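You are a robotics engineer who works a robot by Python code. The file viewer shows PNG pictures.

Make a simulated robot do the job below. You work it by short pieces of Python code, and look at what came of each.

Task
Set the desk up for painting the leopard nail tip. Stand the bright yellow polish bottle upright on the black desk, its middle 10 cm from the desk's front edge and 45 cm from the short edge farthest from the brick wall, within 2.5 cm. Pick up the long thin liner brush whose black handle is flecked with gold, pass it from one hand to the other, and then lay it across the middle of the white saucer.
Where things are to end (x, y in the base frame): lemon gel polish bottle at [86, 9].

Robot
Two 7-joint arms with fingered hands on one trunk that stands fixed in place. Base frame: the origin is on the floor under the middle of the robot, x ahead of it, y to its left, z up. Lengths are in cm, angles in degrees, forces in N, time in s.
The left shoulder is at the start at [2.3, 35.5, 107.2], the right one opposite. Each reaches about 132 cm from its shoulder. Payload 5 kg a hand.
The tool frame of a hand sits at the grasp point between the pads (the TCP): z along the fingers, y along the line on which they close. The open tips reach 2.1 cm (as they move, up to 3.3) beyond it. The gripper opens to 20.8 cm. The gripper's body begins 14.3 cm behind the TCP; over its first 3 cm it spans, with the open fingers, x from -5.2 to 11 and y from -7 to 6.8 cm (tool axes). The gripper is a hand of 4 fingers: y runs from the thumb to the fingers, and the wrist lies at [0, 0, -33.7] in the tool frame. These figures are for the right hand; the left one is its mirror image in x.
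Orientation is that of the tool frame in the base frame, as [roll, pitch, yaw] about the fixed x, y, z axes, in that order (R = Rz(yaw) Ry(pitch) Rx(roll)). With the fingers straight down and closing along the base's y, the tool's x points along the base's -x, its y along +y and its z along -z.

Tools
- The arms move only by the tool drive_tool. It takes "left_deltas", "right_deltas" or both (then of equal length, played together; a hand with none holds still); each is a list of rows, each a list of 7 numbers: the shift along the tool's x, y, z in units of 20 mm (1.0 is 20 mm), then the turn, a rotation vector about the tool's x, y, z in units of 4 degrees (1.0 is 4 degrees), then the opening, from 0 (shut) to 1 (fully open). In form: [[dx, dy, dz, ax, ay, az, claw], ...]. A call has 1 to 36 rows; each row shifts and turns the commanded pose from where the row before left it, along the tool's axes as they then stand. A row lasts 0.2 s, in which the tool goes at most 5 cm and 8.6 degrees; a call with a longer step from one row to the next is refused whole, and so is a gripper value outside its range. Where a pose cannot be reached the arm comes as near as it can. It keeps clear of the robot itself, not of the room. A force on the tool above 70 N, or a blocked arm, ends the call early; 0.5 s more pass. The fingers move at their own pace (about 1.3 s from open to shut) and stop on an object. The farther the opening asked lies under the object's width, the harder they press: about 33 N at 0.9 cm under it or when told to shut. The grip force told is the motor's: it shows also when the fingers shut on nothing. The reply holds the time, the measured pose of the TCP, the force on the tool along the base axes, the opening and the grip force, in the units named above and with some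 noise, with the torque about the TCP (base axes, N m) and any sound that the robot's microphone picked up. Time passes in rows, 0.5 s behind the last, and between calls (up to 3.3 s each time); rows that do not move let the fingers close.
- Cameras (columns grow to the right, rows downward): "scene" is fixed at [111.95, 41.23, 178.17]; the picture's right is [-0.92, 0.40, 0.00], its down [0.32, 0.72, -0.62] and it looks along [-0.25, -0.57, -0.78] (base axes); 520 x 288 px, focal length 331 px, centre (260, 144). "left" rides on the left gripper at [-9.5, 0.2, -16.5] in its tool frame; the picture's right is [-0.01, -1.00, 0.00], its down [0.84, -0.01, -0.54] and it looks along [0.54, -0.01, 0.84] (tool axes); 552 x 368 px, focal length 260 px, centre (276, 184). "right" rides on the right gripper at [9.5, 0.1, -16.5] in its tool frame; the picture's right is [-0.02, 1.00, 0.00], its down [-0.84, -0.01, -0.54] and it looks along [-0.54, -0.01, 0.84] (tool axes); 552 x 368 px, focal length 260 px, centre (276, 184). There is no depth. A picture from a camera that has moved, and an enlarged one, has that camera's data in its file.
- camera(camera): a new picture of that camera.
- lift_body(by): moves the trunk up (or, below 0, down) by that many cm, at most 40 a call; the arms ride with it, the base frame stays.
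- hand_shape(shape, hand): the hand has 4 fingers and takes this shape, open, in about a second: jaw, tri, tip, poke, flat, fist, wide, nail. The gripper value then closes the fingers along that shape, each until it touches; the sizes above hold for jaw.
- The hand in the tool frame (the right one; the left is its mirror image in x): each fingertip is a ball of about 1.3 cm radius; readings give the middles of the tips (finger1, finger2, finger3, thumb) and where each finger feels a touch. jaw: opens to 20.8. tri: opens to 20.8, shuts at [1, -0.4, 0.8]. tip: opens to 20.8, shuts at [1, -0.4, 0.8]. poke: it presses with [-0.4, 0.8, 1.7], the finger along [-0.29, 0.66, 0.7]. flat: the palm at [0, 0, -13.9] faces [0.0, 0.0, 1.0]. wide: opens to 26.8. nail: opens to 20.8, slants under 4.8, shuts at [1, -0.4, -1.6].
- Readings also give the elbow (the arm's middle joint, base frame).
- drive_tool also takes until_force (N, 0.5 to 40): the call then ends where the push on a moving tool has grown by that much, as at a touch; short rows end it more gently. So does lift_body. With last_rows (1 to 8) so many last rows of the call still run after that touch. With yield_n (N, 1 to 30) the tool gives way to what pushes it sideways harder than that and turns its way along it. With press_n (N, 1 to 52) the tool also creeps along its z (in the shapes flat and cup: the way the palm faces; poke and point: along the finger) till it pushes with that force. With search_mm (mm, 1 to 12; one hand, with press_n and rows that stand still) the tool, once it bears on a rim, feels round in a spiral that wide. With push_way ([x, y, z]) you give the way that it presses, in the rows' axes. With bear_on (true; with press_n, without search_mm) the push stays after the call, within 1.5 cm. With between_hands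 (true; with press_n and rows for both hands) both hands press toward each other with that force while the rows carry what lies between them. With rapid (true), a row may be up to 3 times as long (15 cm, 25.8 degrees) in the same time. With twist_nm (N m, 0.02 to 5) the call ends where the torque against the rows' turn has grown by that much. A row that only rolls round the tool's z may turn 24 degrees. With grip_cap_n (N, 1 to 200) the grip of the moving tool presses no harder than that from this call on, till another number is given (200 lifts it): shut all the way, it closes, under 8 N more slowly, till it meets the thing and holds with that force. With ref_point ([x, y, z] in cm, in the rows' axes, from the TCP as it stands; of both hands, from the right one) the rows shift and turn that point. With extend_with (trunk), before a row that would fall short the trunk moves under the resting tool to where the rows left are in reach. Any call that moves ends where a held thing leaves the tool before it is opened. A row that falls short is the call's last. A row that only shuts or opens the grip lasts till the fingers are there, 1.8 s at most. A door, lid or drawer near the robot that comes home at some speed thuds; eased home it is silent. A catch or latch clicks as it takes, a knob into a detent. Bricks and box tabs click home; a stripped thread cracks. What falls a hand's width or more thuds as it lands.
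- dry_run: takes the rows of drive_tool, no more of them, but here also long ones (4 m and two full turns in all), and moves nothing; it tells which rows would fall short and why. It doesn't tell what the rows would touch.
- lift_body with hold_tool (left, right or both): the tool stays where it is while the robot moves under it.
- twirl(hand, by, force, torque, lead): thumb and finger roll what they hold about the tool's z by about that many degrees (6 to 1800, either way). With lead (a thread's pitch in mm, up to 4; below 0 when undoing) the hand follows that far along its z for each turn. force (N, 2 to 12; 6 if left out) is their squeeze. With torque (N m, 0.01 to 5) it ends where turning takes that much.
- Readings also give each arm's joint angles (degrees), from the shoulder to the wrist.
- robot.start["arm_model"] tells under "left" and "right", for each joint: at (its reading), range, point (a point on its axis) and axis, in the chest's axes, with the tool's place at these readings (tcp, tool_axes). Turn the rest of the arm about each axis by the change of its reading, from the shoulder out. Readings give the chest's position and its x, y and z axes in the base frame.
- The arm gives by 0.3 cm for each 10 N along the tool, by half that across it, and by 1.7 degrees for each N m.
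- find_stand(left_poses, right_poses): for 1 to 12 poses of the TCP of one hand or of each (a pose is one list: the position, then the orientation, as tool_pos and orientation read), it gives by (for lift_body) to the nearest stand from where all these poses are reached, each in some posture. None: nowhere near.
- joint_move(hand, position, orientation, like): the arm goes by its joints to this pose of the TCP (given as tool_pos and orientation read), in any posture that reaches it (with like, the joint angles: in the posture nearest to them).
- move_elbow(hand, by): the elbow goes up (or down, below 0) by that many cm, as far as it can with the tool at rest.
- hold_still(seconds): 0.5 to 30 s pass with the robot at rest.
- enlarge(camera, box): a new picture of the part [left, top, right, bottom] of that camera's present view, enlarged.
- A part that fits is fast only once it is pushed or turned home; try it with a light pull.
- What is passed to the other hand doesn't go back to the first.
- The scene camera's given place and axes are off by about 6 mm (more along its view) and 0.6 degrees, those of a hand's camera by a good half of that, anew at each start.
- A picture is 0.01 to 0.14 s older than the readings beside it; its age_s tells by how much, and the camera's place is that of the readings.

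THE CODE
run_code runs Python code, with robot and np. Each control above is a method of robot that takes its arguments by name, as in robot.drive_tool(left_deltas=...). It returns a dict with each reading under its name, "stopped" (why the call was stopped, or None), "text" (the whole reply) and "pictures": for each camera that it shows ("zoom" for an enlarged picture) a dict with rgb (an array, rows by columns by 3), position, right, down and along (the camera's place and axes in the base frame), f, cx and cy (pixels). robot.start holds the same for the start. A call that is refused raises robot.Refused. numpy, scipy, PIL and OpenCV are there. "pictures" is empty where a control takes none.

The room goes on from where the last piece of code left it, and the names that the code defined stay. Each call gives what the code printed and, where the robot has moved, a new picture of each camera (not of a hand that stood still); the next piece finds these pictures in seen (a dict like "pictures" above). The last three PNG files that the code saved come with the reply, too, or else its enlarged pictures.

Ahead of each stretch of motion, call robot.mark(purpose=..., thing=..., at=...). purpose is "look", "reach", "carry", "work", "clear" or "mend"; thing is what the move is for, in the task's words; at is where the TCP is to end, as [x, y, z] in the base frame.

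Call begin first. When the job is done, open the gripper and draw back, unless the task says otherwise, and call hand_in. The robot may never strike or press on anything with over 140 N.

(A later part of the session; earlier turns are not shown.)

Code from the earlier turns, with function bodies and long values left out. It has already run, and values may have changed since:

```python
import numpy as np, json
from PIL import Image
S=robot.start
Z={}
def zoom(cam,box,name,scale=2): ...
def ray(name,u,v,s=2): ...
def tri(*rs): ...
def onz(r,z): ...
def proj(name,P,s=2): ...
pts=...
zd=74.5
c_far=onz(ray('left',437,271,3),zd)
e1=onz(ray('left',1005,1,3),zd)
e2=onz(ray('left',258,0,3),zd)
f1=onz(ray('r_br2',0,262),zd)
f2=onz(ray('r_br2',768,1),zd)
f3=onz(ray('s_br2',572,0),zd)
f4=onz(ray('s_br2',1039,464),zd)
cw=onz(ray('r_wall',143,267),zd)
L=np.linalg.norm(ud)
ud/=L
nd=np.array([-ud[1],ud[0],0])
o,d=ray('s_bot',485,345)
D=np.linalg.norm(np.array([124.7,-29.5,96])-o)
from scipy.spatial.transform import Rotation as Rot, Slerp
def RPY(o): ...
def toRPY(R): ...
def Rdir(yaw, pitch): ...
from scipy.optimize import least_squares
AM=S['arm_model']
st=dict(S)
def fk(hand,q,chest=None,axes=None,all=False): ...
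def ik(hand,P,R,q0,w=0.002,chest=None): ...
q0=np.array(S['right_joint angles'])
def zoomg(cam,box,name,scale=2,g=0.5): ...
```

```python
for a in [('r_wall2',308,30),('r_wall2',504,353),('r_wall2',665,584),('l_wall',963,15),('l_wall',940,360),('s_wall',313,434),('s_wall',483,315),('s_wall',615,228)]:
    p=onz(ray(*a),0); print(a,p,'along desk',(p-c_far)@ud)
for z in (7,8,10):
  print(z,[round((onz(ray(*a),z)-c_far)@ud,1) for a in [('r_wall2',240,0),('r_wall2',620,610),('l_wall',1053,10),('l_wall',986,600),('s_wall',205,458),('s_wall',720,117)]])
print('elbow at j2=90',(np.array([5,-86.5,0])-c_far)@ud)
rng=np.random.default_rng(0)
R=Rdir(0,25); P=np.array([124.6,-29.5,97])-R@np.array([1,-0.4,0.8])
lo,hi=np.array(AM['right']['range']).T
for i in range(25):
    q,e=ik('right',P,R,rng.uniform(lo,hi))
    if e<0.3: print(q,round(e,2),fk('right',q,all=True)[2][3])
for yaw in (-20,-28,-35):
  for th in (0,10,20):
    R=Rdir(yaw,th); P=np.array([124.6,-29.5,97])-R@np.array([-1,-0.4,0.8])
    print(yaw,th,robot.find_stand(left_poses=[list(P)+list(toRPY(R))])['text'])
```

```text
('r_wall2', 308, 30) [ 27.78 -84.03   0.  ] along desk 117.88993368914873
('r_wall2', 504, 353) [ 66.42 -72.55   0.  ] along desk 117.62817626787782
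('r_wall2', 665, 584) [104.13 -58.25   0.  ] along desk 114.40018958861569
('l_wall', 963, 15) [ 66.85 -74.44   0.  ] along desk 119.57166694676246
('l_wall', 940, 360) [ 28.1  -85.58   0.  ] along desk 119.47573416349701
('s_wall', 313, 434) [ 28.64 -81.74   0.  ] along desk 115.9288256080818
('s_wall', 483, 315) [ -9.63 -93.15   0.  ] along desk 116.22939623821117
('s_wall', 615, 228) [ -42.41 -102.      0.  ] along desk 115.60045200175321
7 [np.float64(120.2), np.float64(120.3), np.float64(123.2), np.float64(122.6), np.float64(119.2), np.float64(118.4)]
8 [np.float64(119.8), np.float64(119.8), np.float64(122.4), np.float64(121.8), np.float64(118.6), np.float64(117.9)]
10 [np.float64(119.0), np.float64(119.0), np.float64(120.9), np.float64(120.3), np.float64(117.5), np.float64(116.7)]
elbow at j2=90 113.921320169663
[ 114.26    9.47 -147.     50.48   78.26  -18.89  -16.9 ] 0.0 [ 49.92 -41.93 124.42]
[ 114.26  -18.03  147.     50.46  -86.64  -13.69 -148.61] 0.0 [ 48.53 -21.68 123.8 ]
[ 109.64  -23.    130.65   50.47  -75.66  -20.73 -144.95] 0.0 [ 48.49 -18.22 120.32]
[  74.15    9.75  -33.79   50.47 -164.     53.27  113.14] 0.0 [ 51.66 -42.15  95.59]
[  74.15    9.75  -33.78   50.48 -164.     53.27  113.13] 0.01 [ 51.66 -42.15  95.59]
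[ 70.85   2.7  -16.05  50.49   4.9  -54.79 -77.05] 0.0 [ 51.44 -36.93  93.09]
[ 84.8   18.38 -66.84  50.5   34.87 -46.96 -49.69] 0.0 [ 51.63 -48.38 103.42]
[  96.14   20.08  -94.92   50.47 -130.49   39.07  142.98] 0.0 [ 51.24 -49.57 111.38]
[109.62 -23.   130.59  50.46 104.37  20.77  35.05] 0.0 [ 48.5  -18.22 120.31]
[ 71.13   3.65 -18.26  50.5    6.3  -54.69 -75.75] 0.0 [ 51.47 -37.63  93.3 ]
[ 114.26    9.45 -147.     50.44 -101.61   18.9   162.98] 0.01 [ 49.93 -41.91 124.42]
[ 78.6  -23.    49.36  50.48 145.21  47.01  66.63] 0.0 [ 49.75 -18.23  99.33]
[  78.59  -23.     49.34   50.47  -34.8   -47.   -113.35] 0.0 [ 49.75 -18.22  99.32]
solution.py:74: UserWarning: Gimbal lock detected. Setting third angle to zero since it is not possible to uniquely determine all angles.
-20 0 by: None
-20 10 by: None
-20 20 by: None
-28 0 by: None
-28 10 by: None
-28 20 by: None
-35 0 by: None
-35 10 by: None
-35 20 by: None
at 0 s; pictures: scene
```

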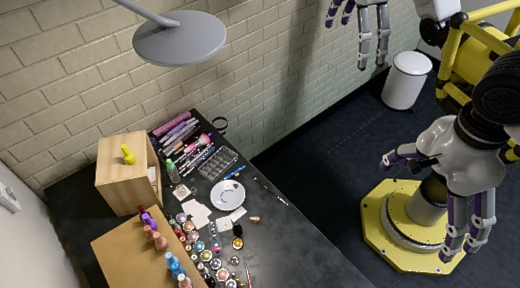

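```python
import cv2
def mosaic(cam,k=3):
    base=robot.camera(camera=cam)['pictures'][cam]
    H,W=base['rgb'].shape[:2]; out=np.zeros((H*k,W*k,3),np.float32); cnt=np.zeros((H*k,W*k,1),np.float32)
    for i in range(k):
        for j in range(k):
            box=[round(j*W/k),round(i*H/k),round((j+1)*W/k),round((i+1)*H/k)]
            p=robot.enlarge(camera=cam,box=box)['pictures']['zoom']
            s=base['f']*k/p['f']
            M=np.array([[s,0,base['cx']*k-0.5-s*(p['cx']-0.5)],[0,s,base['cy']*k-0.5-s*(p['cy']-0.5)]])
            out+=cv2.warpAffine(p['rgb'].astype(np.float32),M,(W*k,H*k)); cnt+=cv2.warpAffine(np.ones((H,W),np.float32),M,(W*k,H*k))[...,None]
    m=dict(base); m['rgb']=np.clip(out/np.maximum(cnt,1e-3),0,255).astype(np.uint8); m['f']=base['f']*k; m['cx']=base['cx']*k; m['cy']=base['cy']*k
    return m
for c in ('scene','right','left'):
    Z['M'+c]=mosaic(c); Image.fromarray((255*(Z['M'+c]['rgb']/255.)**0.6).astype(np.uint8)).save('M'+c+'.png')
```

```text
at 0 s; pictures: Mscene.png, Mright.png, Mleft.png
```

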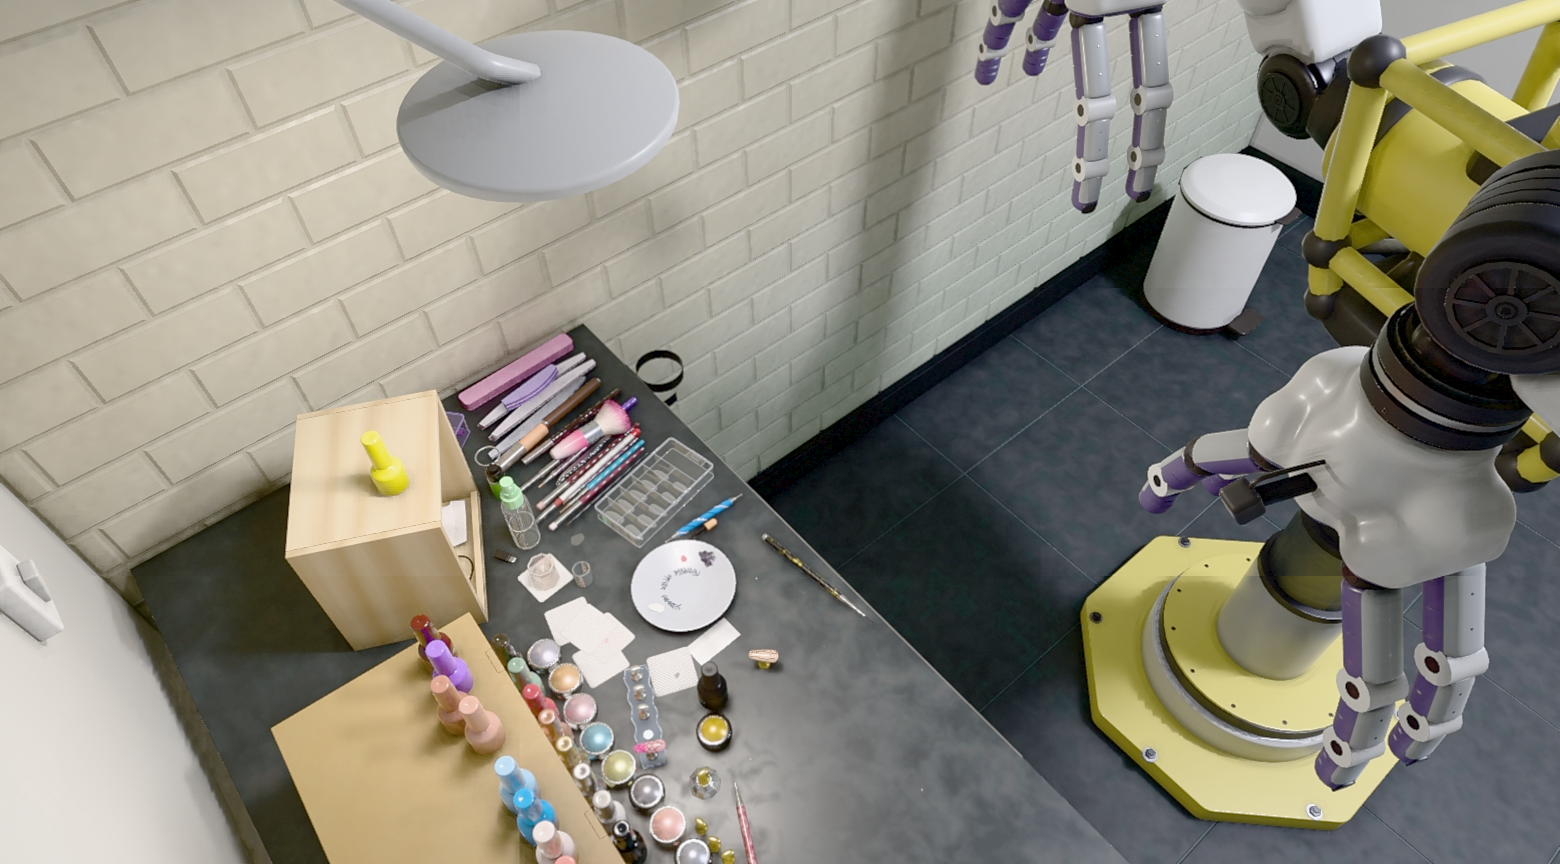

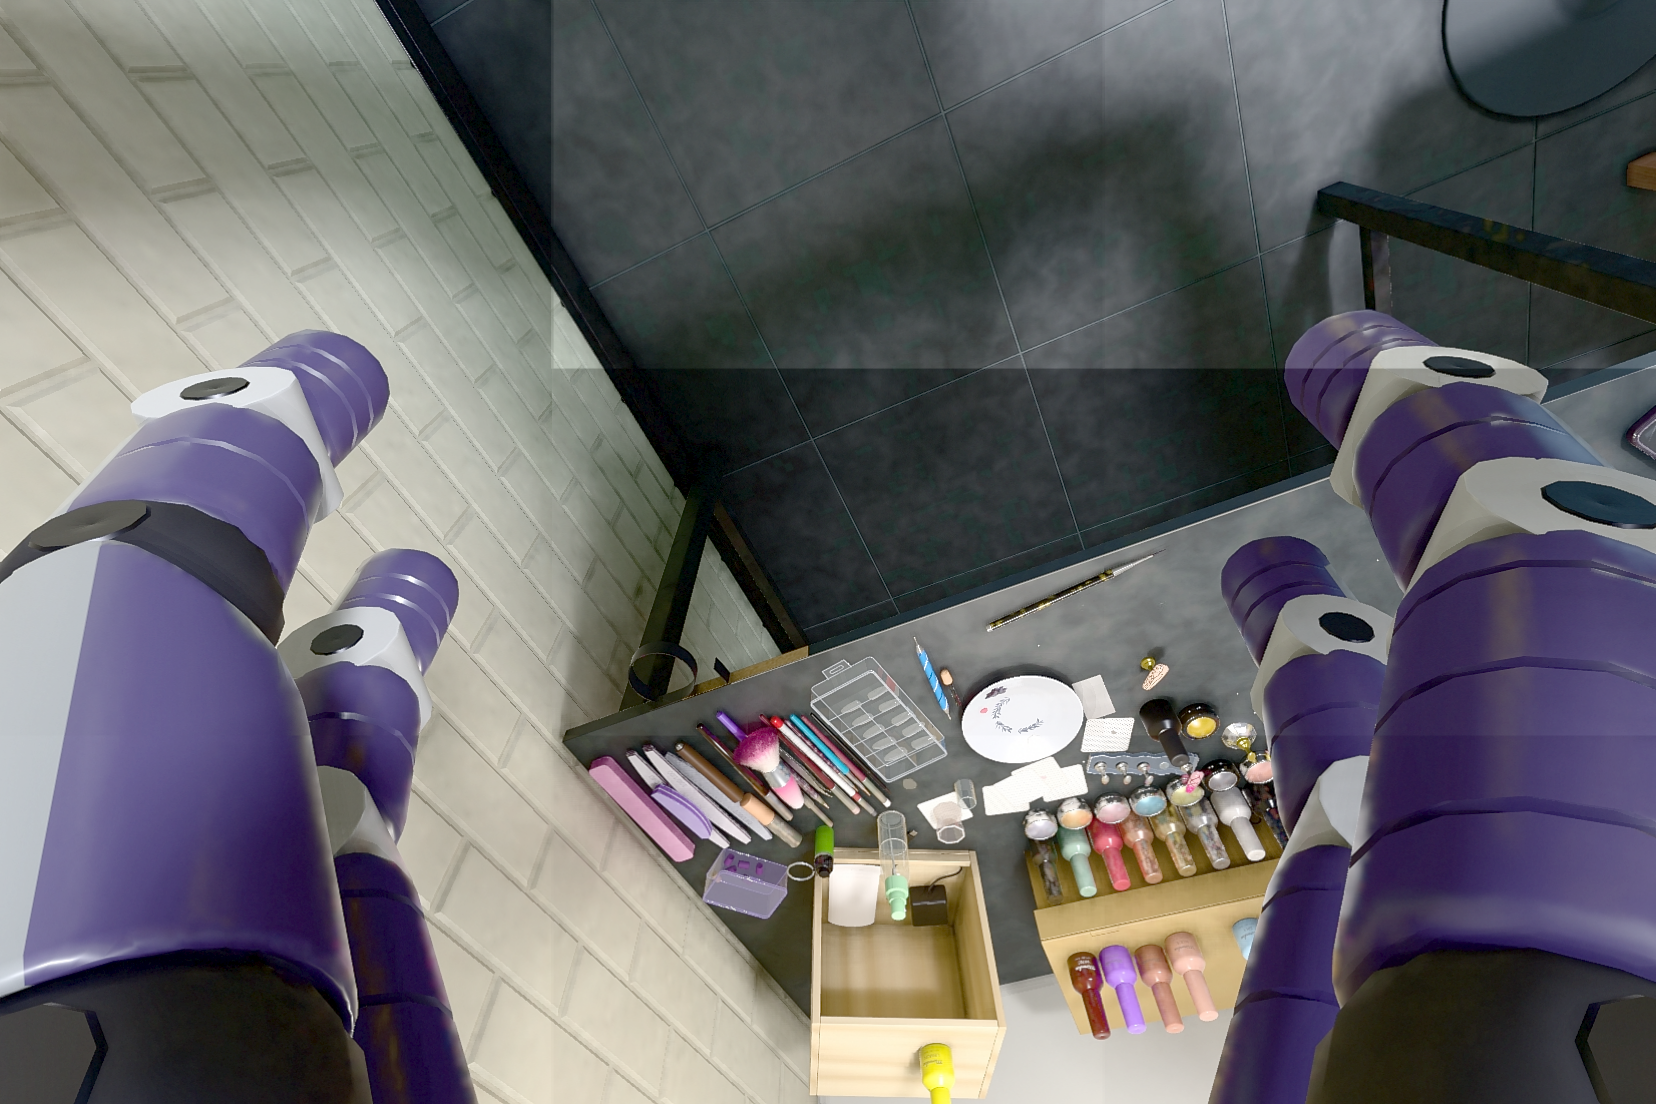

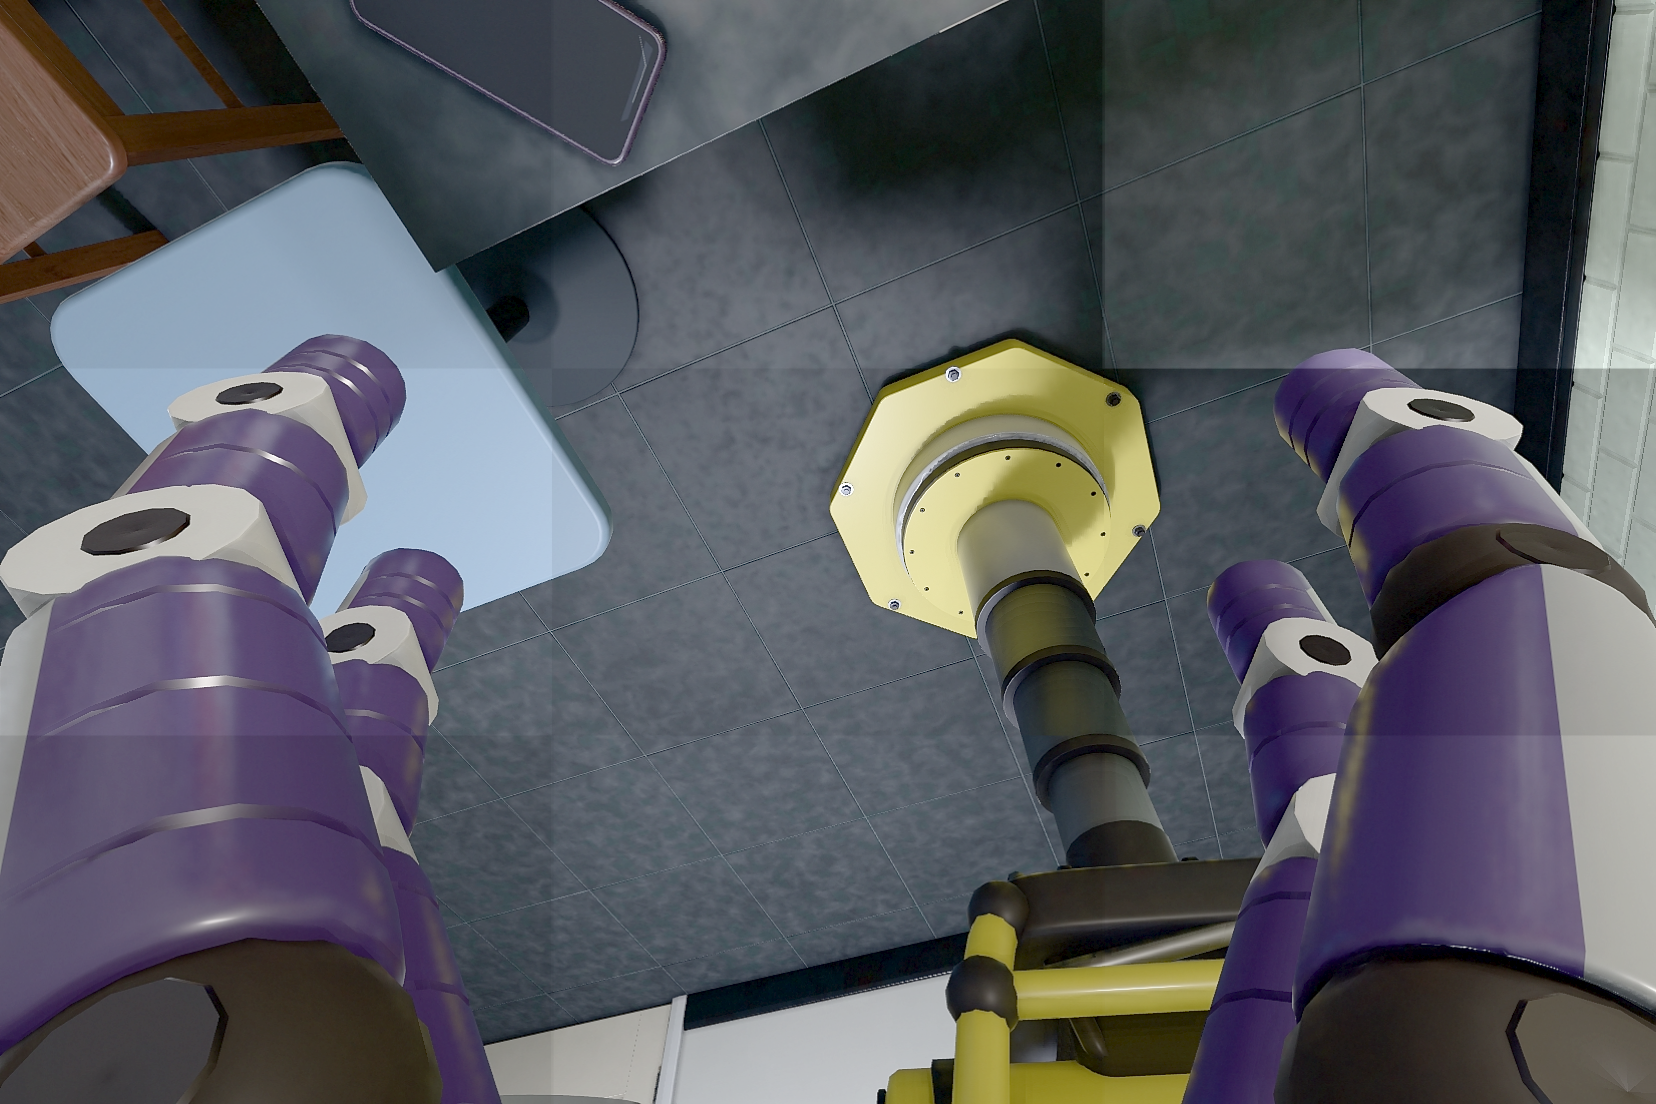

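```python
tiles={'right':[(708,230),(944,112),(812,439),(1021,353),(1259,255),(892,600),(1078,533),(1535,142)],
'left':[(1079,202),(1361,85),(834,304),(620,392),(1371,345),(724,571),(551,632),(802,709),(645,754),(864,816),(725,855),(502,797),(593,888)],
'scene':[(1083,386),(967,472),(1163,325)]}
g0=onz(ray('Mright',708,230,1),0)
obs=[]
for c,l in tiles.items():
    for u,v in l:
        p=onz(ray('M'+c,u,v,1),0); a,b=(p-g0)@nd/40,(p-g0)@ud/40; obs.append((c,u,v,round(a),round(b))); print(c,p,round(a,2),round(b,2))
bolts={'left':[(953,374),(1114,399),(846,489),(1139,531),(894,605)],'scene':[(1185,541),(1096,617),(1149,754),(1314,811)]}
for c,l in bolts.items():
    for u,v in l:
        p=onz(ray('M'+c,u,v,1),3); print(c,p,np.hypot(*p[:2]),np.degrees(np.arctan2(p[1],p[0])))
```

```text
right [ 60.31 -51.05   0.  ] 0.0 0.0
right [ 49.03 -12.26   0.  ] -0.0 -1.01
right [ 98.94 -39.97   0.  ] 1.0 0.0
right [87.9  -1.14  0.  ] 1.01 -1.01
right [76.85 37.71  0.  ] 1.02 -2.02
right [138.08 -28.77   0.  ] 2.02 0.01
right [126.78   9.88   0.  ] 2.02 -1.0
right [65.78 76.96  0.  ] 1.02 -3.04
left [ 49.78 -13.8    0.  ] 0.01 -0.97
left [ 60.79 -52.41   0.  ] 0.0 0.04
left [38.73 24.77  0.  ] 0.01 -1.97
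left [27.93 63.07  0.  ] 0.02 -2.97
left [ 22.05 -63.6    0.  ] -1.01 0.03
left [-10.82  52.03   0.  ] -0.99 -2.97
left [-21.97  90.77   0.  ] -0.99 -3.98
left [-49.57  41.45   0.  ] -1.99 -2.99
left [-59.74  79.83   0.  ] -1.97 -3.98
left [-87.39  30.76   0.  ] -2.98 -2.99
left [-98.7  68.    0. ] -2.99 -3.97
left [-70.52 118.12   0.  ] -1.96 -4.97
left [-108.61  105.94    0.  ] -2.96 -4.95
scene [-16.27 -71.26   0.  ] -1.98 -0.05
scene [ 21.79 -60.47   0.  ] -0.99 -0.04
scene [-46.2  -80.13   0.  ] -2.76 -0.04
left [25.9   6.25  3.  ] 26.641404049674893 13.562036422642256
left [ 18.46 -20.75   3.  ] 27.777686061118093 -48.34581204823805
left [ 6.37 26.07  3.  ] 26.834069761790747 76.2689916248209
left [ -8.59 -27.66   3.  ] 28.958602441002594 -107.25228300558824
left [-20.69  19.12   3.  ] 28.177592651952956 137.25797738267588
scene [ -8.98 -25.28   3.  ] 26.833088734758103 -109.55798238410553
scene [ 18.07 -18.11   3.  ] 25.579507892519512 -45.06763011390093
scene [25.28  8.47  3.  ] 26.6622236336694 18.516188873772588
scene [ 5.33 28.16  3.  ] 28.657823511756014 79.28496782771317
at 0 s; pictures: none, as the robot has not moved
```

```python
obs=[o for o in obs if not(o[0]=='scene' and o[1]==1163)]
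cams=['scene','right','left']
def camof(name): return {'s':'scene','r':'right','l':'left'}[name[1] if name[0]=='M' else name[0]]
def corr(p,dx):
    Rc=Rot.from_rotvec(np.radians(dx[3:6])).as_matrix(); q=dict(p)
    q['position']=np.array(p['position'])+dx[:3]
    for k in('right','down','along'): q[k]=Rc@np.array(p[k])
    return q
def pj(p,P):
    d=np.array(P,float)-p['position']; w=d@p['along']
    return np.array([p['cx']+p['f']*(d@p['right'])/w,p['cy']+p['f']*(d@p['down'])/w])
names=[k for k in pts if k!='neck']
X0=np.array([tri(ray(*pts[k][0]),ray(*pts[k][1]))[0] for k in names])
bi={'left':[0,-1,1,-2,2],'scene':[-2,-1,0,1]}
def res(x):
    D={c:x[6*i:6*i+6] for i,c in enumerate(cams)}; gx,gy,ga,gs,br,bz,ba=x[18:25]; X=x[25:].reshape(-1,3)
    n_=np.array([np.cos(ga),np.sin(ga),0]);u_=np.array([np.sin(ga),-np.cos(ga),0]); r=[]
    C={c:corr(Z['M'+c],D[c]) for c in cams}
    for c,u,v,a,b in obs: r+=list((pj(C[c],np.array([gx,gy,0])+gs*(a*n_+b*u_))-[u+.5,v+.5])/0.8)
    for c,l in bolts.items():
        for (u,v),k in zip(l,bi[c]):
            an=np.radians(ba+60*k); r+=list((pj(C[c],[br*np.cos(an),br*np.sin(an),bz])-[u+.5,v+.5])/1.2)
    for k,P in zip(names,X):
        for nm,u,v in pts[k]:
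            r+=list((pj(corr(Z[nm],D[camof(nm)]),P)*2-[u+.5,v+.5])/2.5)
    for c in cams:
        s=(0.45,0.45) if c=='scene' else (0.25,0.25)
        r+=list(D[c][:3]/s[0])+list(D[c][3:]/s[1])
    return np.array(r)
x0=np.r_[np.zeros(18),60.3,-51.05,np.radians(16.1),40,27.5,3,15,X0.ravel()]
s=least_squares(res,x0); x=s.x; print('rms',np.sqrt(np.mean(s.fun**2)))
print(x[:18].reshape(3,6)); print(x[18:25],np.degrees(x[20]))
for k,P in zip(names,x[25:].reshape(-1,3)): print(k,P)
DX={c:x[6*i:6*i+6] for i,c in enumerate(cams)}
ga=x[20]; nd=np.array([np.cos(ga),np.sin(ga),0]);ud=np.array([np.sin(ga),-np.cos(ga),0])
def rayc(name,u,v,s=2):
    p=corr(Z[name],DX[camof(name)]); d=p['along']+p['right']*((u+.5)/s-p['cx'])/p['f']+p['down']*((v+.5)/s-p['cy'])/p['f']
    return p['position'],d/np.linalg.norm(d)
SH=np.array([2.3,-35.55,107.06])
print('baseboard foot',[round((onz(rayc(*a),0)-SH)@ud,2) for a in [('r_wall2',308,30),('r_wall2',504,353),('l_wall',963,15),('l_wall',940,360),('s_wall',313,434),('s_wall',483,315)]])
for z in (8,9,10,11):
  print(z,[round((onz(rayc(*a),z)-SH)@ud,1) for a in [('r_wall2',240,0),('r_wall2',620,610),('l_wall',1053,10),('l_wall',986,600),('s_wall',205,458),('s_wall',720,117)]])
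XX=dict(zip(names,x[25:].reshape(-1,3))); print('desk corner',(XX['corner']-SH)@ud)
cov=np.linalg.inv(s.jac.T@s.jac); print(np.sqrt(np.diag(cov))[:25])
```

```text
rms 0.7548480817156905
[[-0.31  0.29  0.14 -0.69 -0.09  0.12]
 [ 0.23 -0.26 -0.3  -0.39  0.08 -0.08]
 [-0.03 -0.09  0.21  0.18  0.21 -0.03]]
[ 60.21 -52.21   0.28  40.22  27.35   6.06  14.66] 15.95197419193258
butt [ 87.21 -20.74  75.07]
ferr [82.33 -9.22 75.2 ]
ferr_end [80.85 -5.88 75.21]
tip [80.39 -4.74 75.21]
speck1 [ 90.32 -15.81  74.74]
speck2 [ 85.55 -11.65  74.78]
red [ 97.44 -21.47  75.53]
paperc [ 95.8  -12.49  74.73]
paperc2 [94.88 -9.75 74.78]
bluetip [ 98.62 -24.91  75.09]
corner [ 96.96 -66.12  74.44]
box_fl [118.   -41.97  94.5 ]
box_fr [121.19 -23.24  94.59]
box_bl [132.77 -44.46  94.56]
baseboard foot [np.float64(54.75), np.float64(54.34), np.float64(54.62), np.float64(54.73), np.float64(54.51), np.float64(55.1)]
8 [np.float64(56.7), np.float64(56.4), np.float64(57.5), np.float64(57.3), np.float64(57.0), np.float64(57.2)]
9 [np.float64(56.2), np.float64(56.0), np.float64(56.7), np.float64(56.5), np.float64(56.4), np.float64(56.6)]
10 [np.float64(55.8), np.float64(55.5), np.float64(56.0), np.float64(55.8), np.float64(55.8), np.float64(56.0)]
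11 [np.float64(55.4), np.float64(55.1), np.float64(55.2), np.float64(55.0), np.float64(55.3), np.float64(55.4)]
desk corner 55.41217549778625
[0.32 0.33 0.28 0.11 0.09 0.15 0.21 0.2  0.2  0.08 0.1  0.13 0.21 0.19 0.19 0.08 0.07 0.12 0.25 0.18 0.   0.06 0.1  0.43 0.21]
at 0 s; pictures: none, as the robot has not moved
```

```python
WALL=55.6
def geo(q,hand='right'):
    P,R,p=fk(hand,q,all=True); return P,R,p[3],p[5]
def wn(x): return (np.array(x)-SH)@ud
for j4 in (130,135,140,143):
    P,R,E,W=geo([0,90,0,j4,0,0,0]); print(j4,'elbow',E,round(wn(E),2),'wrist',W)
for j1,j3 in ((20,0),(0,20),(0,-20),(20,-20),(20,20)):
    P,R,E,W=geo([j1,90,j3,140,0,0,0]); print(j1,j3,E,round(wn(E),2),W)
def wristfit(q4,R,qw,hand='right'):
    f=lambda w: Rot.from_matrix(fk(hand,np.r_[q4,w])[1]@R.T).as_rotvec()
    return np.r_[q4,least_squares(f,qw).x]
qw=np.array(S['right_joint angles'][4:])
for q4 in ([-15,146,15,140],[0,146,0,140],[0,120,0,140],[0,90,0,140],[0,60,0,140],[10,40,-10,135],[40,30,-40,120]):
    q=wristfit(np.array(q4,float),Rdir(10,35),qw); qw=q[4:]; P,R,E,W=geo(q); print(q,'TCP',P,'E',E,round(wn(E),1),'W',W)
```

```text
130 elbow [  6.02 -86.51 106.99] 50.02 wrist [ 44.44 -59.11 106.51]
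135 elbow [  6.02 -86.51 106.99] 50.02 wrist [ 41.9  -55.87 106.54]
140 elbow [  6.02 -86.51 106.99] 50.02 wrist [ 39.1  -52.86 106.58]
143 elbow [  6.02 -86.51 106.99] 50.02 wrist [ 37.29 -51.17 106.6 ]
20 0 [  5.81 -86.51 108.26] 49.96 [ 37.03 -52.86 119.19]
0 20 [  5.81 -86.51 108.26] 49.96 [ 37.03 -52.86 119.19]
0 -20 [  5.78 -86.51 105.72] 49.96 [ 36.72 -52.86  94.02]
20 -20 [  6.02 -86.51 106.99] 50.02 [ 39.1  -52.86 106.58]
20 20 [  5.17 -86.51 109.39] 49.79 [ 30.78 -52.86 130.34]
[ -15.    146.     15.    140.   -145.46   32.86  207.91] TCP [ 69.05 -32.55  97.02] E [ 17.34 -63.25 147.25] 30.8 W [ 41.85 -37.34 116.35]
[   0.    146.      0.    140.   -144.04   19.64  201.91] TCP [ 66.47 -40.45 101.59] E [  6.54 -64.05 149.24] 28.6 W [ 39.28 -45.23 120.93]
[   0.    120.      0.    140.   -131.05   33.57  168.92] TCP [ 66.4  -45.76  95.89] E [  6.33 -79.69 132.47] 43.5 W [ 39.21 -50.54 115.23]
[   0.     90.      0.    140.   -133.35   50.81  146.04] TCP [ 66.29 -48.07  87.24] E [  6.02 -86.51 106.99] 50.0 W [ 39.1  -52.86 106.58]
[   0.     60.      0.    140.   -142.37   66.33  126.2 ] TCP [ 66.19 -45.75  78.59] E [  5.7  -79.69  81.51] 43.4 W [ 38.99 -50.54  97.93]
[  10.     40.    -10.    135.   -153.94   75.78  116.59] TCP [ 71.22 -38.55  74.27] E [ 12.29 -67.82  68.69] 33.8 W [ 44.02 -43.34  93.61]
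[  40.     30.    -40.    120.   -162.86   82.56  130.87] TCP [ 83.19 -20.31  78.1 ] E [ 33.21 -58.97  73.76] 31.0 W [ 56.   -25.09  97.44]
at 0 s; pictures: none, as the robot has not moved
```

```python
qw=np.array(S['right_joint angles'][4:])
for q4,(y,p) in (([-15,146,15,140],(-5,80)),([-15,146,15,140],(-5,70)),([0,120,0,140],(0,60)),([0,90,0,140],(0,50)),([0,65,0,140],(0,40)),([30,45,-30,130],(0,30))):
    q=wristfit(np.array(q4,float),Rdir(y,p),qw); qw=q[4:]; P,R,E,W=geo(q); print(q,'TCP',P,'E',E,round(wn(E),1),'W',W)
def ikE(hand,P,R,q0,Ez):
    lo,hi=np.array(AM[hand]['range']).T
    def f(q):
        p,r,pp=fk(hand,q,all=True); return np.r_[p-P,Rot.from_matrix(r@R.T).as_rotvec()*40,0.05*(pp[3][2]-Ez),0.0005*(q-q0)]
    s=least_squares(f,q0,bounds=(lo,hi)); return s.x,np.linalg.norm(s.fun[:6])
for nm,pos,y,p in (('bottle',[124.6,-30.3,97],0,27),('place',[86,9,77],20,27),('place',[86,9,77],35,27),('hand',[75,-8,95],60,45),('saucer',[95.5,-20,77],30,45),('vert',[86,-18,76],23,90),('vert',[86,-18,76],113,90)):
    R=Rdir(y,p); P=np.array(pos)-R@np.array([1,-0.4,0.8])
    for Ez in (85,100,115):
        q,e=ikE('right',P,R,np.array([80,25,-70,70,-130,40,140.]),Ez); print(nm,Ez,q,round(e,2),geo(q)[2],round(wn(geo(q)[2]),1))
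```

```text
[-15.   146.    15.   140.   -67.22  41.52 155.58] TCP [ 47.67 -37.86  83.15] E [ 17.34 -63.25 147.25] 30.8 W [ 41.85 -37.34 116.35]
[-15.   146.    15.   140.   -82.    38.28 166.95] TCP [ 53.33 -38.35  84.67] E [ 17.34 -63.25 147.25] 30.8 W [ 41.85 -37.34 116.35]
[  0.   120.     0.   140.   -98.78  48.89 151.71] TCP [ 56.06 -50.55  86.03] E [  6.33 -79.69 132.47] 43.5 W [ 39.21 -50.54 115.23]
[   0.     90.      0.    140.   -123.39   65.22  147.54] TCP [ 60.76 -52.87  80.75] E [  6.02 -86.51 106.99] 50.0 W [ 39.1  -52.86 106.58]
[   0.     65.      0.    140.   -143.12   73.    136.55] TCP [ 64.83 -51.25  77.59] E [  5.75 -81.74  85.45] 45.4 W [ 39.01 -51.24  99.27]
[  30.     45.    -30.    130.   -164.     79.59  137.52] TCP [ 78.77 -37.32  80.51] E [ 23.39 -70.27  76.04] 39.2 W [ 49.57 -37.31  97.37]
bottle 85 [  74.78    8.7   -30.68   48.69 -164.     55.    109.9 ] 0.04 [ 51.9  -41.39  96.21] 19.2
bottle 100 [  79.89   14.51  -49.6    48.55 -152.09   51.88  119.45] 0.0 [ 51.91 -45.59 100.02] 23.3
bottle 115 [ 101.16   18.9  -106.36   48.54 -119.25   35.86  142.7 ] 0.0 [ 51.04 -48.68 114.98] 26.0
place 85 [  78.65   17.82  -91.73  103.69 -164.     67.84  171.02] 0.15 [ 50.84 -47.61  96.57] 24.9
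place 100 [  79.4    17.8   -92.7   103.73 -164.     67.63  172.  ] 0.05 [ 50.96 -47.59  97.15] 25.0
place 115 [  79.5    17.8   -92.77  103.72 -163.92   67.59  172.  ] 0.08 [ 50.98 -47.6   97.22] 25.0
place 85 [  62.23   22.48  -71.29  104.15 -158.15   55.05  139.55] 0.0 [ 45.45 -51.79  85.  ] 27.5
place 100 [  82.68   24.61  -95.9   104.15 -158.98   47.49  163.82] 0.0 [ 49.65 -53.41  99.99] 30.2
place 115 [  89.16   23.59 -103.64  104.13 -160.03   45.22  172.  ] 0.05 [ 50.41 -52.64 104.88] 29.6
hand 85 [  59.29   23.34  -29.74  110.09 -111.57   94.84   90.61] 0.0 [ 44.54 -54.05  85.02] 29.4
hand 100 [ 78.08  40.15 -58.11 110.09 -96.52  70.71  96.64] 0.0 [ 42.73 -66.   100.  ] 40.4
hand 115 [102.59  45.43 -89.62 110.08 -83.85  50.62  96.71] 0.0 [ 39.88 -69.25 114.99] 42.7
saucer 85 [  58.     31.75  -46.53   93.26 -129.57   69.78  104.44] 0.0 [ 41.34 -60.08  85.01] 34.3
saucer 100 [  79.91   40.75  -80.12   93.26 -117.3    51.92  117.82] 0.0 [ 42.7  -66.04 100.  ] 40.4
saucer 115 [ 103.66   38.37 -114.44   93.25 -108.11   33.54  129.06] 0.0 [ 43.63 -64.53 114.99] 39.2
vert 85 [  71.27   10.46  -45.8    65.48 -127.58  115.    105.66] 0.03 [ 50.88 -42.18  92.65] 19.7
vert 100 [  80.89   16.69  -66.64   65.43 -107.55  104.27  111.59] 0.0 [ 51.62 -46.92 100.01] 24.5
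vert 115 [ 101.03   18.09 -105.12   65.43  -76.06   83.47  112.24] 0.0 [ 51.23 -47.96 114.98] 25.4
vert 85 [  71.11   12.37  -47.89   69.03 -124.47  115.     18.47] 0.03 [ 50.59 -43.78  92.5 ] 21.2
vert 100 [  80.9    18.29  -67.73   68.99 -105.99  104.15   23.88] 0.0 [ 51.28 -48.28 100.01] 25.7
vert 115 [ 101.05   19.62 -104.36   68.98  -76.94   83.54   24.4 ] 0.0 [ 50.87 -49.27 114.98] 26.5
at 0 s; pictures: none, as the robot has not moved
```

```python
def upd(r,show=True):
    global last; last=r
    for k,v in r.items():
        if k not in('pictures','text'): st[k]=v
    if show: print(r['text'])
    return r
def pose(h): return np.array(st[h+'_tool_pos'],float),RPY(st[h+'_orientation'])
def jm(h,q):
    P,R=fk(h,q); return upd(robot.joint_move(hand=h,position=[float(a) for a in P],orientation=[float(a) for a in toRPY(Rot.from_matrix(R).as_matrix())],like=[float(a) for a in q]))
q1=np.array([-15,146,15,140,-67.2,41.5,155.6])
robot.mark(purpose='reach',thing='yellow polish bottle',at=[float(a) for a in fk('right',q1)[0]])
r=jm('right',q1)
```

```text
time_s: 1.9
left_tool_pos: [63.55, 22.75, 111.76]
left_orientation: [-179.9, 0.0, 172.8]
left_wrist_force: [0.1, 0.1, 1.1]
left_moment: [0.0, -0.01, -0.03]
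left_opening: 20.77
left_grasp_force: 0.1
left_shape: jaw
left_fingertips: [[-2.83, 11.74, 0.81], [2.89, 11.74, 0.74], [2.92, -11.65, 0.89], [-2.91, -11.7, 0.77]]
left_joint angles: [111.7, 32.8, -74.3, 92.4, -69.3, 115.2, -30.4]
left_elbow: [43.88, 60.32, 124.34]
right_tool_pos: [47.67, -37.81, 83.17]
right_orientation: [-180.0, 10.2, 174.9]
right_wrist_force: [-0.1, -0.2, 0.0]
right_moment: [0.0, -0.03, -0.01]
right_opening: 20.78
right_grasp_force: 0.1
right_shape: jaw
right_fingertips: [[2.91, 11.74, 0.89], [-2.86, 11.57, 0.9], [-2.87, -11.63, 0.93], [2.91, -11.75, 0.85]]
right_joint angles: [-17.0, 140.8, 18.6, 140.3, -71.6, 46.7, 159.3]
right_elbow: [17.97, -66.86, 144.41]
trunk travel left (down, up): [-45.0, 17.1]
chest position: [0.29, -0.01, 107.07]
chest axes: [[0.9999, -0.0001, -0.0122], [0.0001, 1.0, -0.0001], [0.0122, 0.0001, 0.9999]]
at 2 s; pictures: scene, right
```

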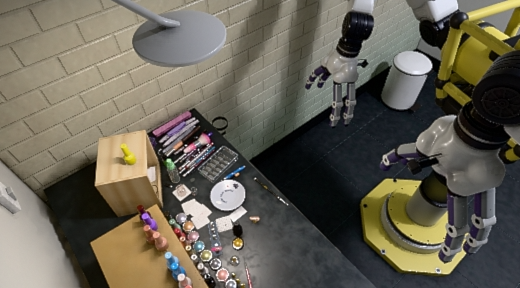

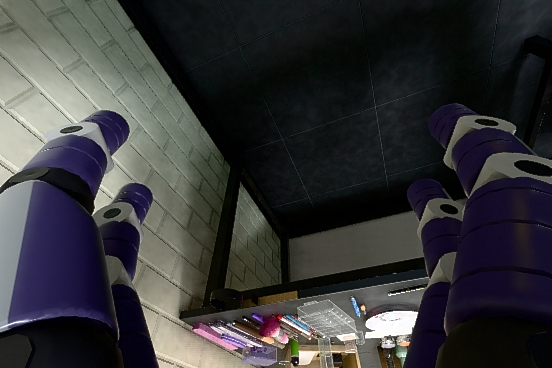

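```python
robot.mark(purpose='reach',thing='yellow polish bottle',at=st['right_tool_pos'])
r=upd(robot.hand_shape(shape='tip',hand='right'))
zoom('scene',[280,0,400,135],'s_rh')
```

```text
time_s: 2.9
left_tool_pos: [63.56, 22.74, 111.75]
left_orientation: [-180.0, 0.0, 172.8]
left_wrist_force: [0.3, 0.3, -0.3]
left_moment: [0.0, -0.02, -0.02]
left_opening: 20.77
left_grasp_force: 0.1
left_shape: jaw
left_fingertips: [[-2.83, 11.74, 0.81], [2.89, 11.74, 0.74], [2.92, -11.65, 0.89], [-2.91, -11.7, 0.77]]
left_joint angles: [111.7, 32.7, -74.3, 92.4, -69.4, 115.2, -30.4]
left_elbow: [43.88, 60.32, 124.34]
right_tool_pos: [47.67, -37.81, 83.14]
right_orientation: [-180.0, 10.0, 174.8]
right_wrist_force: [-0.1, -0.2, -0.7]
right_moment: [-0.01, 0.01, 0.0]
right_opening: 20.78
right_grasp_force: 0.1
right_shape: tip
right_fingertips: [[2.91, 11.74, 0.89], [-2.86, 11.57, 0.9], [-2.87, -11.63, 0.93], [2.91, -11.75, 0.85]]
right_joint angles: [-17.2, 140.7, 18.7, 140.1, -71.2, 46.9, 159.0]
right_elbow: [17.97, -66.78, 144.37]
trunk travel left (down, up): [-45.0, 17.1]
chest position: [0.3, -0.02, 107.06]
chest axes: [[0.9999, 0.0, -0.0123], [0.0, 1.0, 0.0], [0.0123, 0.0, 0.9999]]
s_rh (288, 520, 3) 706.0 89.3 307.2
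at 3 s; pictures: scene, s_rh.png
```

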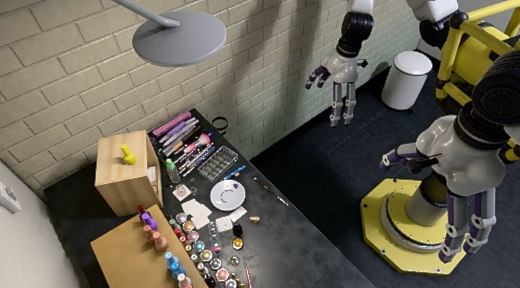

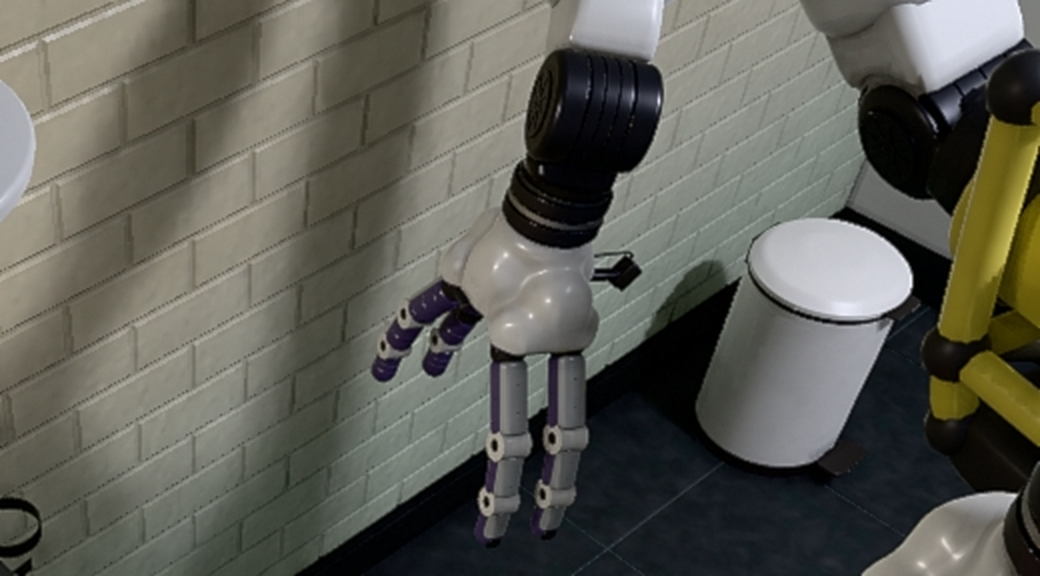

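```python
from scipy.interpolate import CubicSpline, PchipInterpolator
def rows_from(P0,R0,poses):
    rows=[];P,R=P0.copy(),R0.copy()
    for Pn,Rn,g in poses:
        rows.append([float(a) for a in np.r_[R.T@(Pn-P)/2,np.degrees(Rot.from_matrix(R.T@Rn).as_rotvec())/4,np.clip(g,0,1)]]); P,R=Pn,Rn
    return rows
def path(h,wps,n=None,v=3.6,w=6.5,g0=None,start=None,ease=True):
    """smooth path through waypoints (P,R,g); returns list of poses"""
    P0,R0=start if start is not None else pose(h)
    if g0 is None: g0=GR[h]
    Ps=np.array([P0]+[np.array(a[0],float) for a in wps]); Rs=[R0]+[a[1] for a in wps]; gs=np.array([g0]+[a[2] for a in wps])
    rv=np.array([Rot.from_matrix(R@R0.T).as_rotvec() for R in Rs])
    seg=[max(np.linalg.norm(Ps[i+1]-Ps[i])/v,np.degrees(Rot.from_matrix(Rs[i+1]@Rs[i].T).magnitude())/w,1e-3) for i in range(len(wps))]
    t=np.r_[0,np.cumsum(seg)]; T=t[-1]
    f=PchipInterpolator(t,np.c_[Ps,rv,gs]) if len(wps)>1 else (lambda s:(np.c_[Ps,rv,gs][0]*(1-s/T)+np.c_[Ps,rv,gs][1]*s/T))
    if n is None: n=int(np.ceil(T))+(2 if ease else 0)
    wgt=np.ones(n)
    if ease and n>=5: wgt[0]=0.4;wgt[1]=0.8;wgt[-1]=0.3;wgt[-2]=0.7
    out=[]
    for s in np.cumsum(wgt)/wgt.sum()*T:
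        a=f(min(s,T)); out.append((a[:3],Rot.from_rotvec(a[3:6]).as_matrix()@R0,float(a[6])))
    return out
GR={'left':1.0,'right':1.0}
CMD={}
def cur(h): return CMD.get(h) or pose(h)
def mk(h,poses,start=None):
    P0,R0=start if start is not None else pose(h); return rows_from(P0,R0,poses)
def chk(rows):
    a=np.array(rows); return len(a),round(np.linalg.norm(a[:,:3],axis=1).max()*2,2),round(np.linalg.norm(a[:,3:6],axis=1).max()*4,2)
def drive(show=True,**kw):
    for h in('left','right'):
        if h in kw:
            rows=kw.pop(h); kw[h+'_deltas']=rows; GR[h]=rows[-1][6]
    return upd(robot.drive_tool(**kw),show)
def dry(**kw):
    r=robot.dry_run(**{h+'_deltas':v for h,v in kw.items()}); print(r['text']); return r
def camat(h,P,R):
    sx=1 if h=='right' else -1
    return dict(position=P+R@np.array([9.5*sx,0.15,-16.5]),right=R@np.array([-0.015,sx,0]),down=R@np.array([-0.84*sx,-0.01,-0.54]),along=R@np.array([-0.54*sx,-0.01,0.84]),f=259.8,cx=276,cy=184)
PL,RL=pose('left'); WL=PL-33.7*RL[:,2]
for yaw,pit in ((230,48),(235,48),(240,45)):
    R=Rdir(yaw,pit)@np.diag([-1,-1,1]); P=WL+33.7*R[:,2]
    c=camat('left',P,R); print(P,pj(c,st['right_elbow']),pj(c,[6,-86.5,107]),np.degrees(Rot.from_matrix(R@RL.T).magnitude()),ik('left',P,R,np.array(st['left_joint angles'])))
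```

```text
[ 49.07   5.47 120.41] [341.48 312.21] [331.75 211.06] 69.89690972522779 (array([114.57,  33.11, -78.25,  92.06, -30.36,  91.31,  33.92]), np.float64(0.0005077075544925861))
[ 50.63   4.27 120.41] [314.58 311.07] [307.74 211.49] 73.8554187152095 (array([114.58,  33.11, -78.27,  92.06, -32.3 ,  88.59,  37.63]), np.float64(0.0005409750883714515))
[ 51.65   2.1  121.62] [288.38 293.78] [284.45 197.  ] 79.37859016344007 (array([114.23,  33.05, -77.76,  92.06, -32.49,  84.2 ,  41.52]), np.float64(0.0005843094926074893))
at 3 s; pictures: none, as the robot has not moved
```

```python
R=Rdir(232,47)@np.diag([-1,-1,1]); P=WL+33.7*R[:,2]
rows=mk('left',path('left',[(P,R,1.0)],w=7.5)); print(chk(rows)); dry(left=rows)
robot.mark(purpose='look',thing='right elbow and brick wall',at=[float(a) for a in P])
r=drive(left=rows)
```

```text
(12, np.float64(2.42), np.float64(7.06))
every row is in reach
left fingertips at the last pose, as now bent (base frame): [[41.2, 13.2, 118.2], [38.5, 9.8, 122.1], [57.0, -4.6, 122.1], [59.6, -1.3, 118.2]]
time_s: 5.7
left_tool_pos: [49.42, 4.77, 120.72]
left_orientation: [179.9, -42.9, -128.0]
left_wrist_force: [-0.8, 0.0, -0.1]
left_moment: [-0.02, -0.01, 0.02]
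left_opening: 20.77
left_grasp_force: 0.0
left_shape: jaw
left_fingertips: [[-2.83, 11.74, 0.81], [2.89, 11.74, 0.74], [2.92, -11.65, 0.89], [-2.91, -11.7, 0.77]]
left_joint angles: [122.7, 33.8, -89.9, 92.1, -23.6, 86.4, 28.8]
left_elbow: [40.04, 60.6, 130.64]
right_tool_pos: [47.7, -37.8, 83.16]
right_orientation: [-180.0, 10.0, 174.8]
right_wrist_force: [-0.8, -0.1, 1.1]
right_moment: [-0.02, 0.02, -0.01]
right_opening: 20.78
right_grasp_force: 0.1
right_shape: tip
right_fingertips: [[2.91, 11.74, 0.89], [-2.86, 11.57, 0.9], [-2.87, -11.63, 0.93], [2.91, -11.75, 0.85]]
right_joint angles: [-17.1, 140.7, 18.8, 140.1, -71.1, 47.0, 158.9]
right_elbow: [17.79, -66.74, 144.32]
left joints allow a turn about the tool's z of: [230.0, -180.0]
trunk travel left (down, up): [-45.0, 17.1]
chest position: [0.3, -0.05, 107.27]
chest axes: [[0.9999, 0.0001, -0.0124], [-0.0001, 1.0, 0.0], [0.0124, 0.0, 0.9999]]
at 6 s; pictures: scene, left
```

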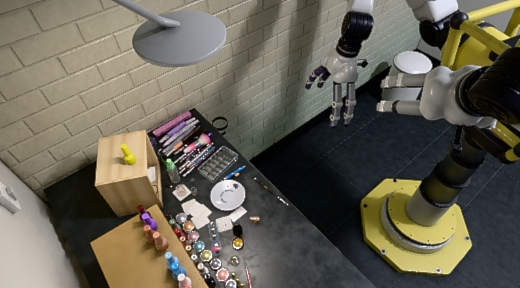

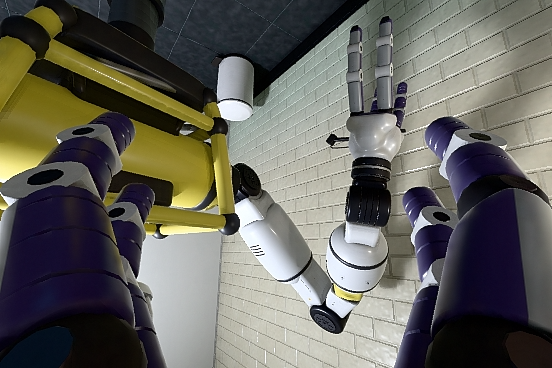

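```python
from PIL import ImageDraw
p=zoom('left',[283,275,375,337],'l_elb')
q=np.array(st['right_joint angles']); P,R,pp=fk('right',q,all=True)
def axes_of(h,q):
    m=AM[h]; R=np.eye(3); out=[]
    for i in range(7):
        a=np.array(m['axis'][i]);a=a/np.linalg.norm(a); out.append(np.array(st['chest axes']).T@R@a)
        R=R@Rot.from_rotvec(a*np.radians(q[i]-m['at'][i])).as_matrix()
    return out
ax=axes_of('right',q); E=pp[3]; a4=ax[3]; d=ax[2]; 
d=d*np.sign(d@(E-pp[1])); b=np.cross(a4,d); b*=np.sign(b@(pp[5]-E))
print(E,a4,d,b,'view',(E-p['position'])/np.linalg.norm(E-p['position']))
im=Image.open('l_elb.png').convert('RGB'); dr=ImageDraw.Draw(im)
for hh,col in ((-4,'red'),(0,'lime'),(4,'cyan')):
    for rr in (5.0,):
        dr.line([tuple(pj(p,E+hh*a4+rr*(np.cos(t)*d+np.sin(t)*b))*2) for t in np.linspace(0,2*np.pi,60)],fill=col)
    c=pj(p,E+hh*a4)*2; dr.ellipse([c[0]-3,c[1]-3,c[0]+3,c[1]+3],fill=col)
dr.line([tuple(pj(p,E)*2),tuple(pj(p,E+7*(0.96*d+0.28*b))*2)],fill='yellow')
im.save('l_elb_o.png')
zoom('left',[220,150,420,345],'l_arm')
```

```text
l_elb (368, 552, 3) 1541.9 -38.6 -540.1
[ 17.95 -66.93 144.44] [-0.12  0.73  0.67] [ 0.24 -0.63  0.74] [ 0.96  0.25 -0.1 ] view [-0.44 -0.88  0.18]
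l_arm (368, 552, 3) 490.2 193.0 64.2
at 6 s; pictures: l_elb.png, l_elb_o.png, l_arm.png
```

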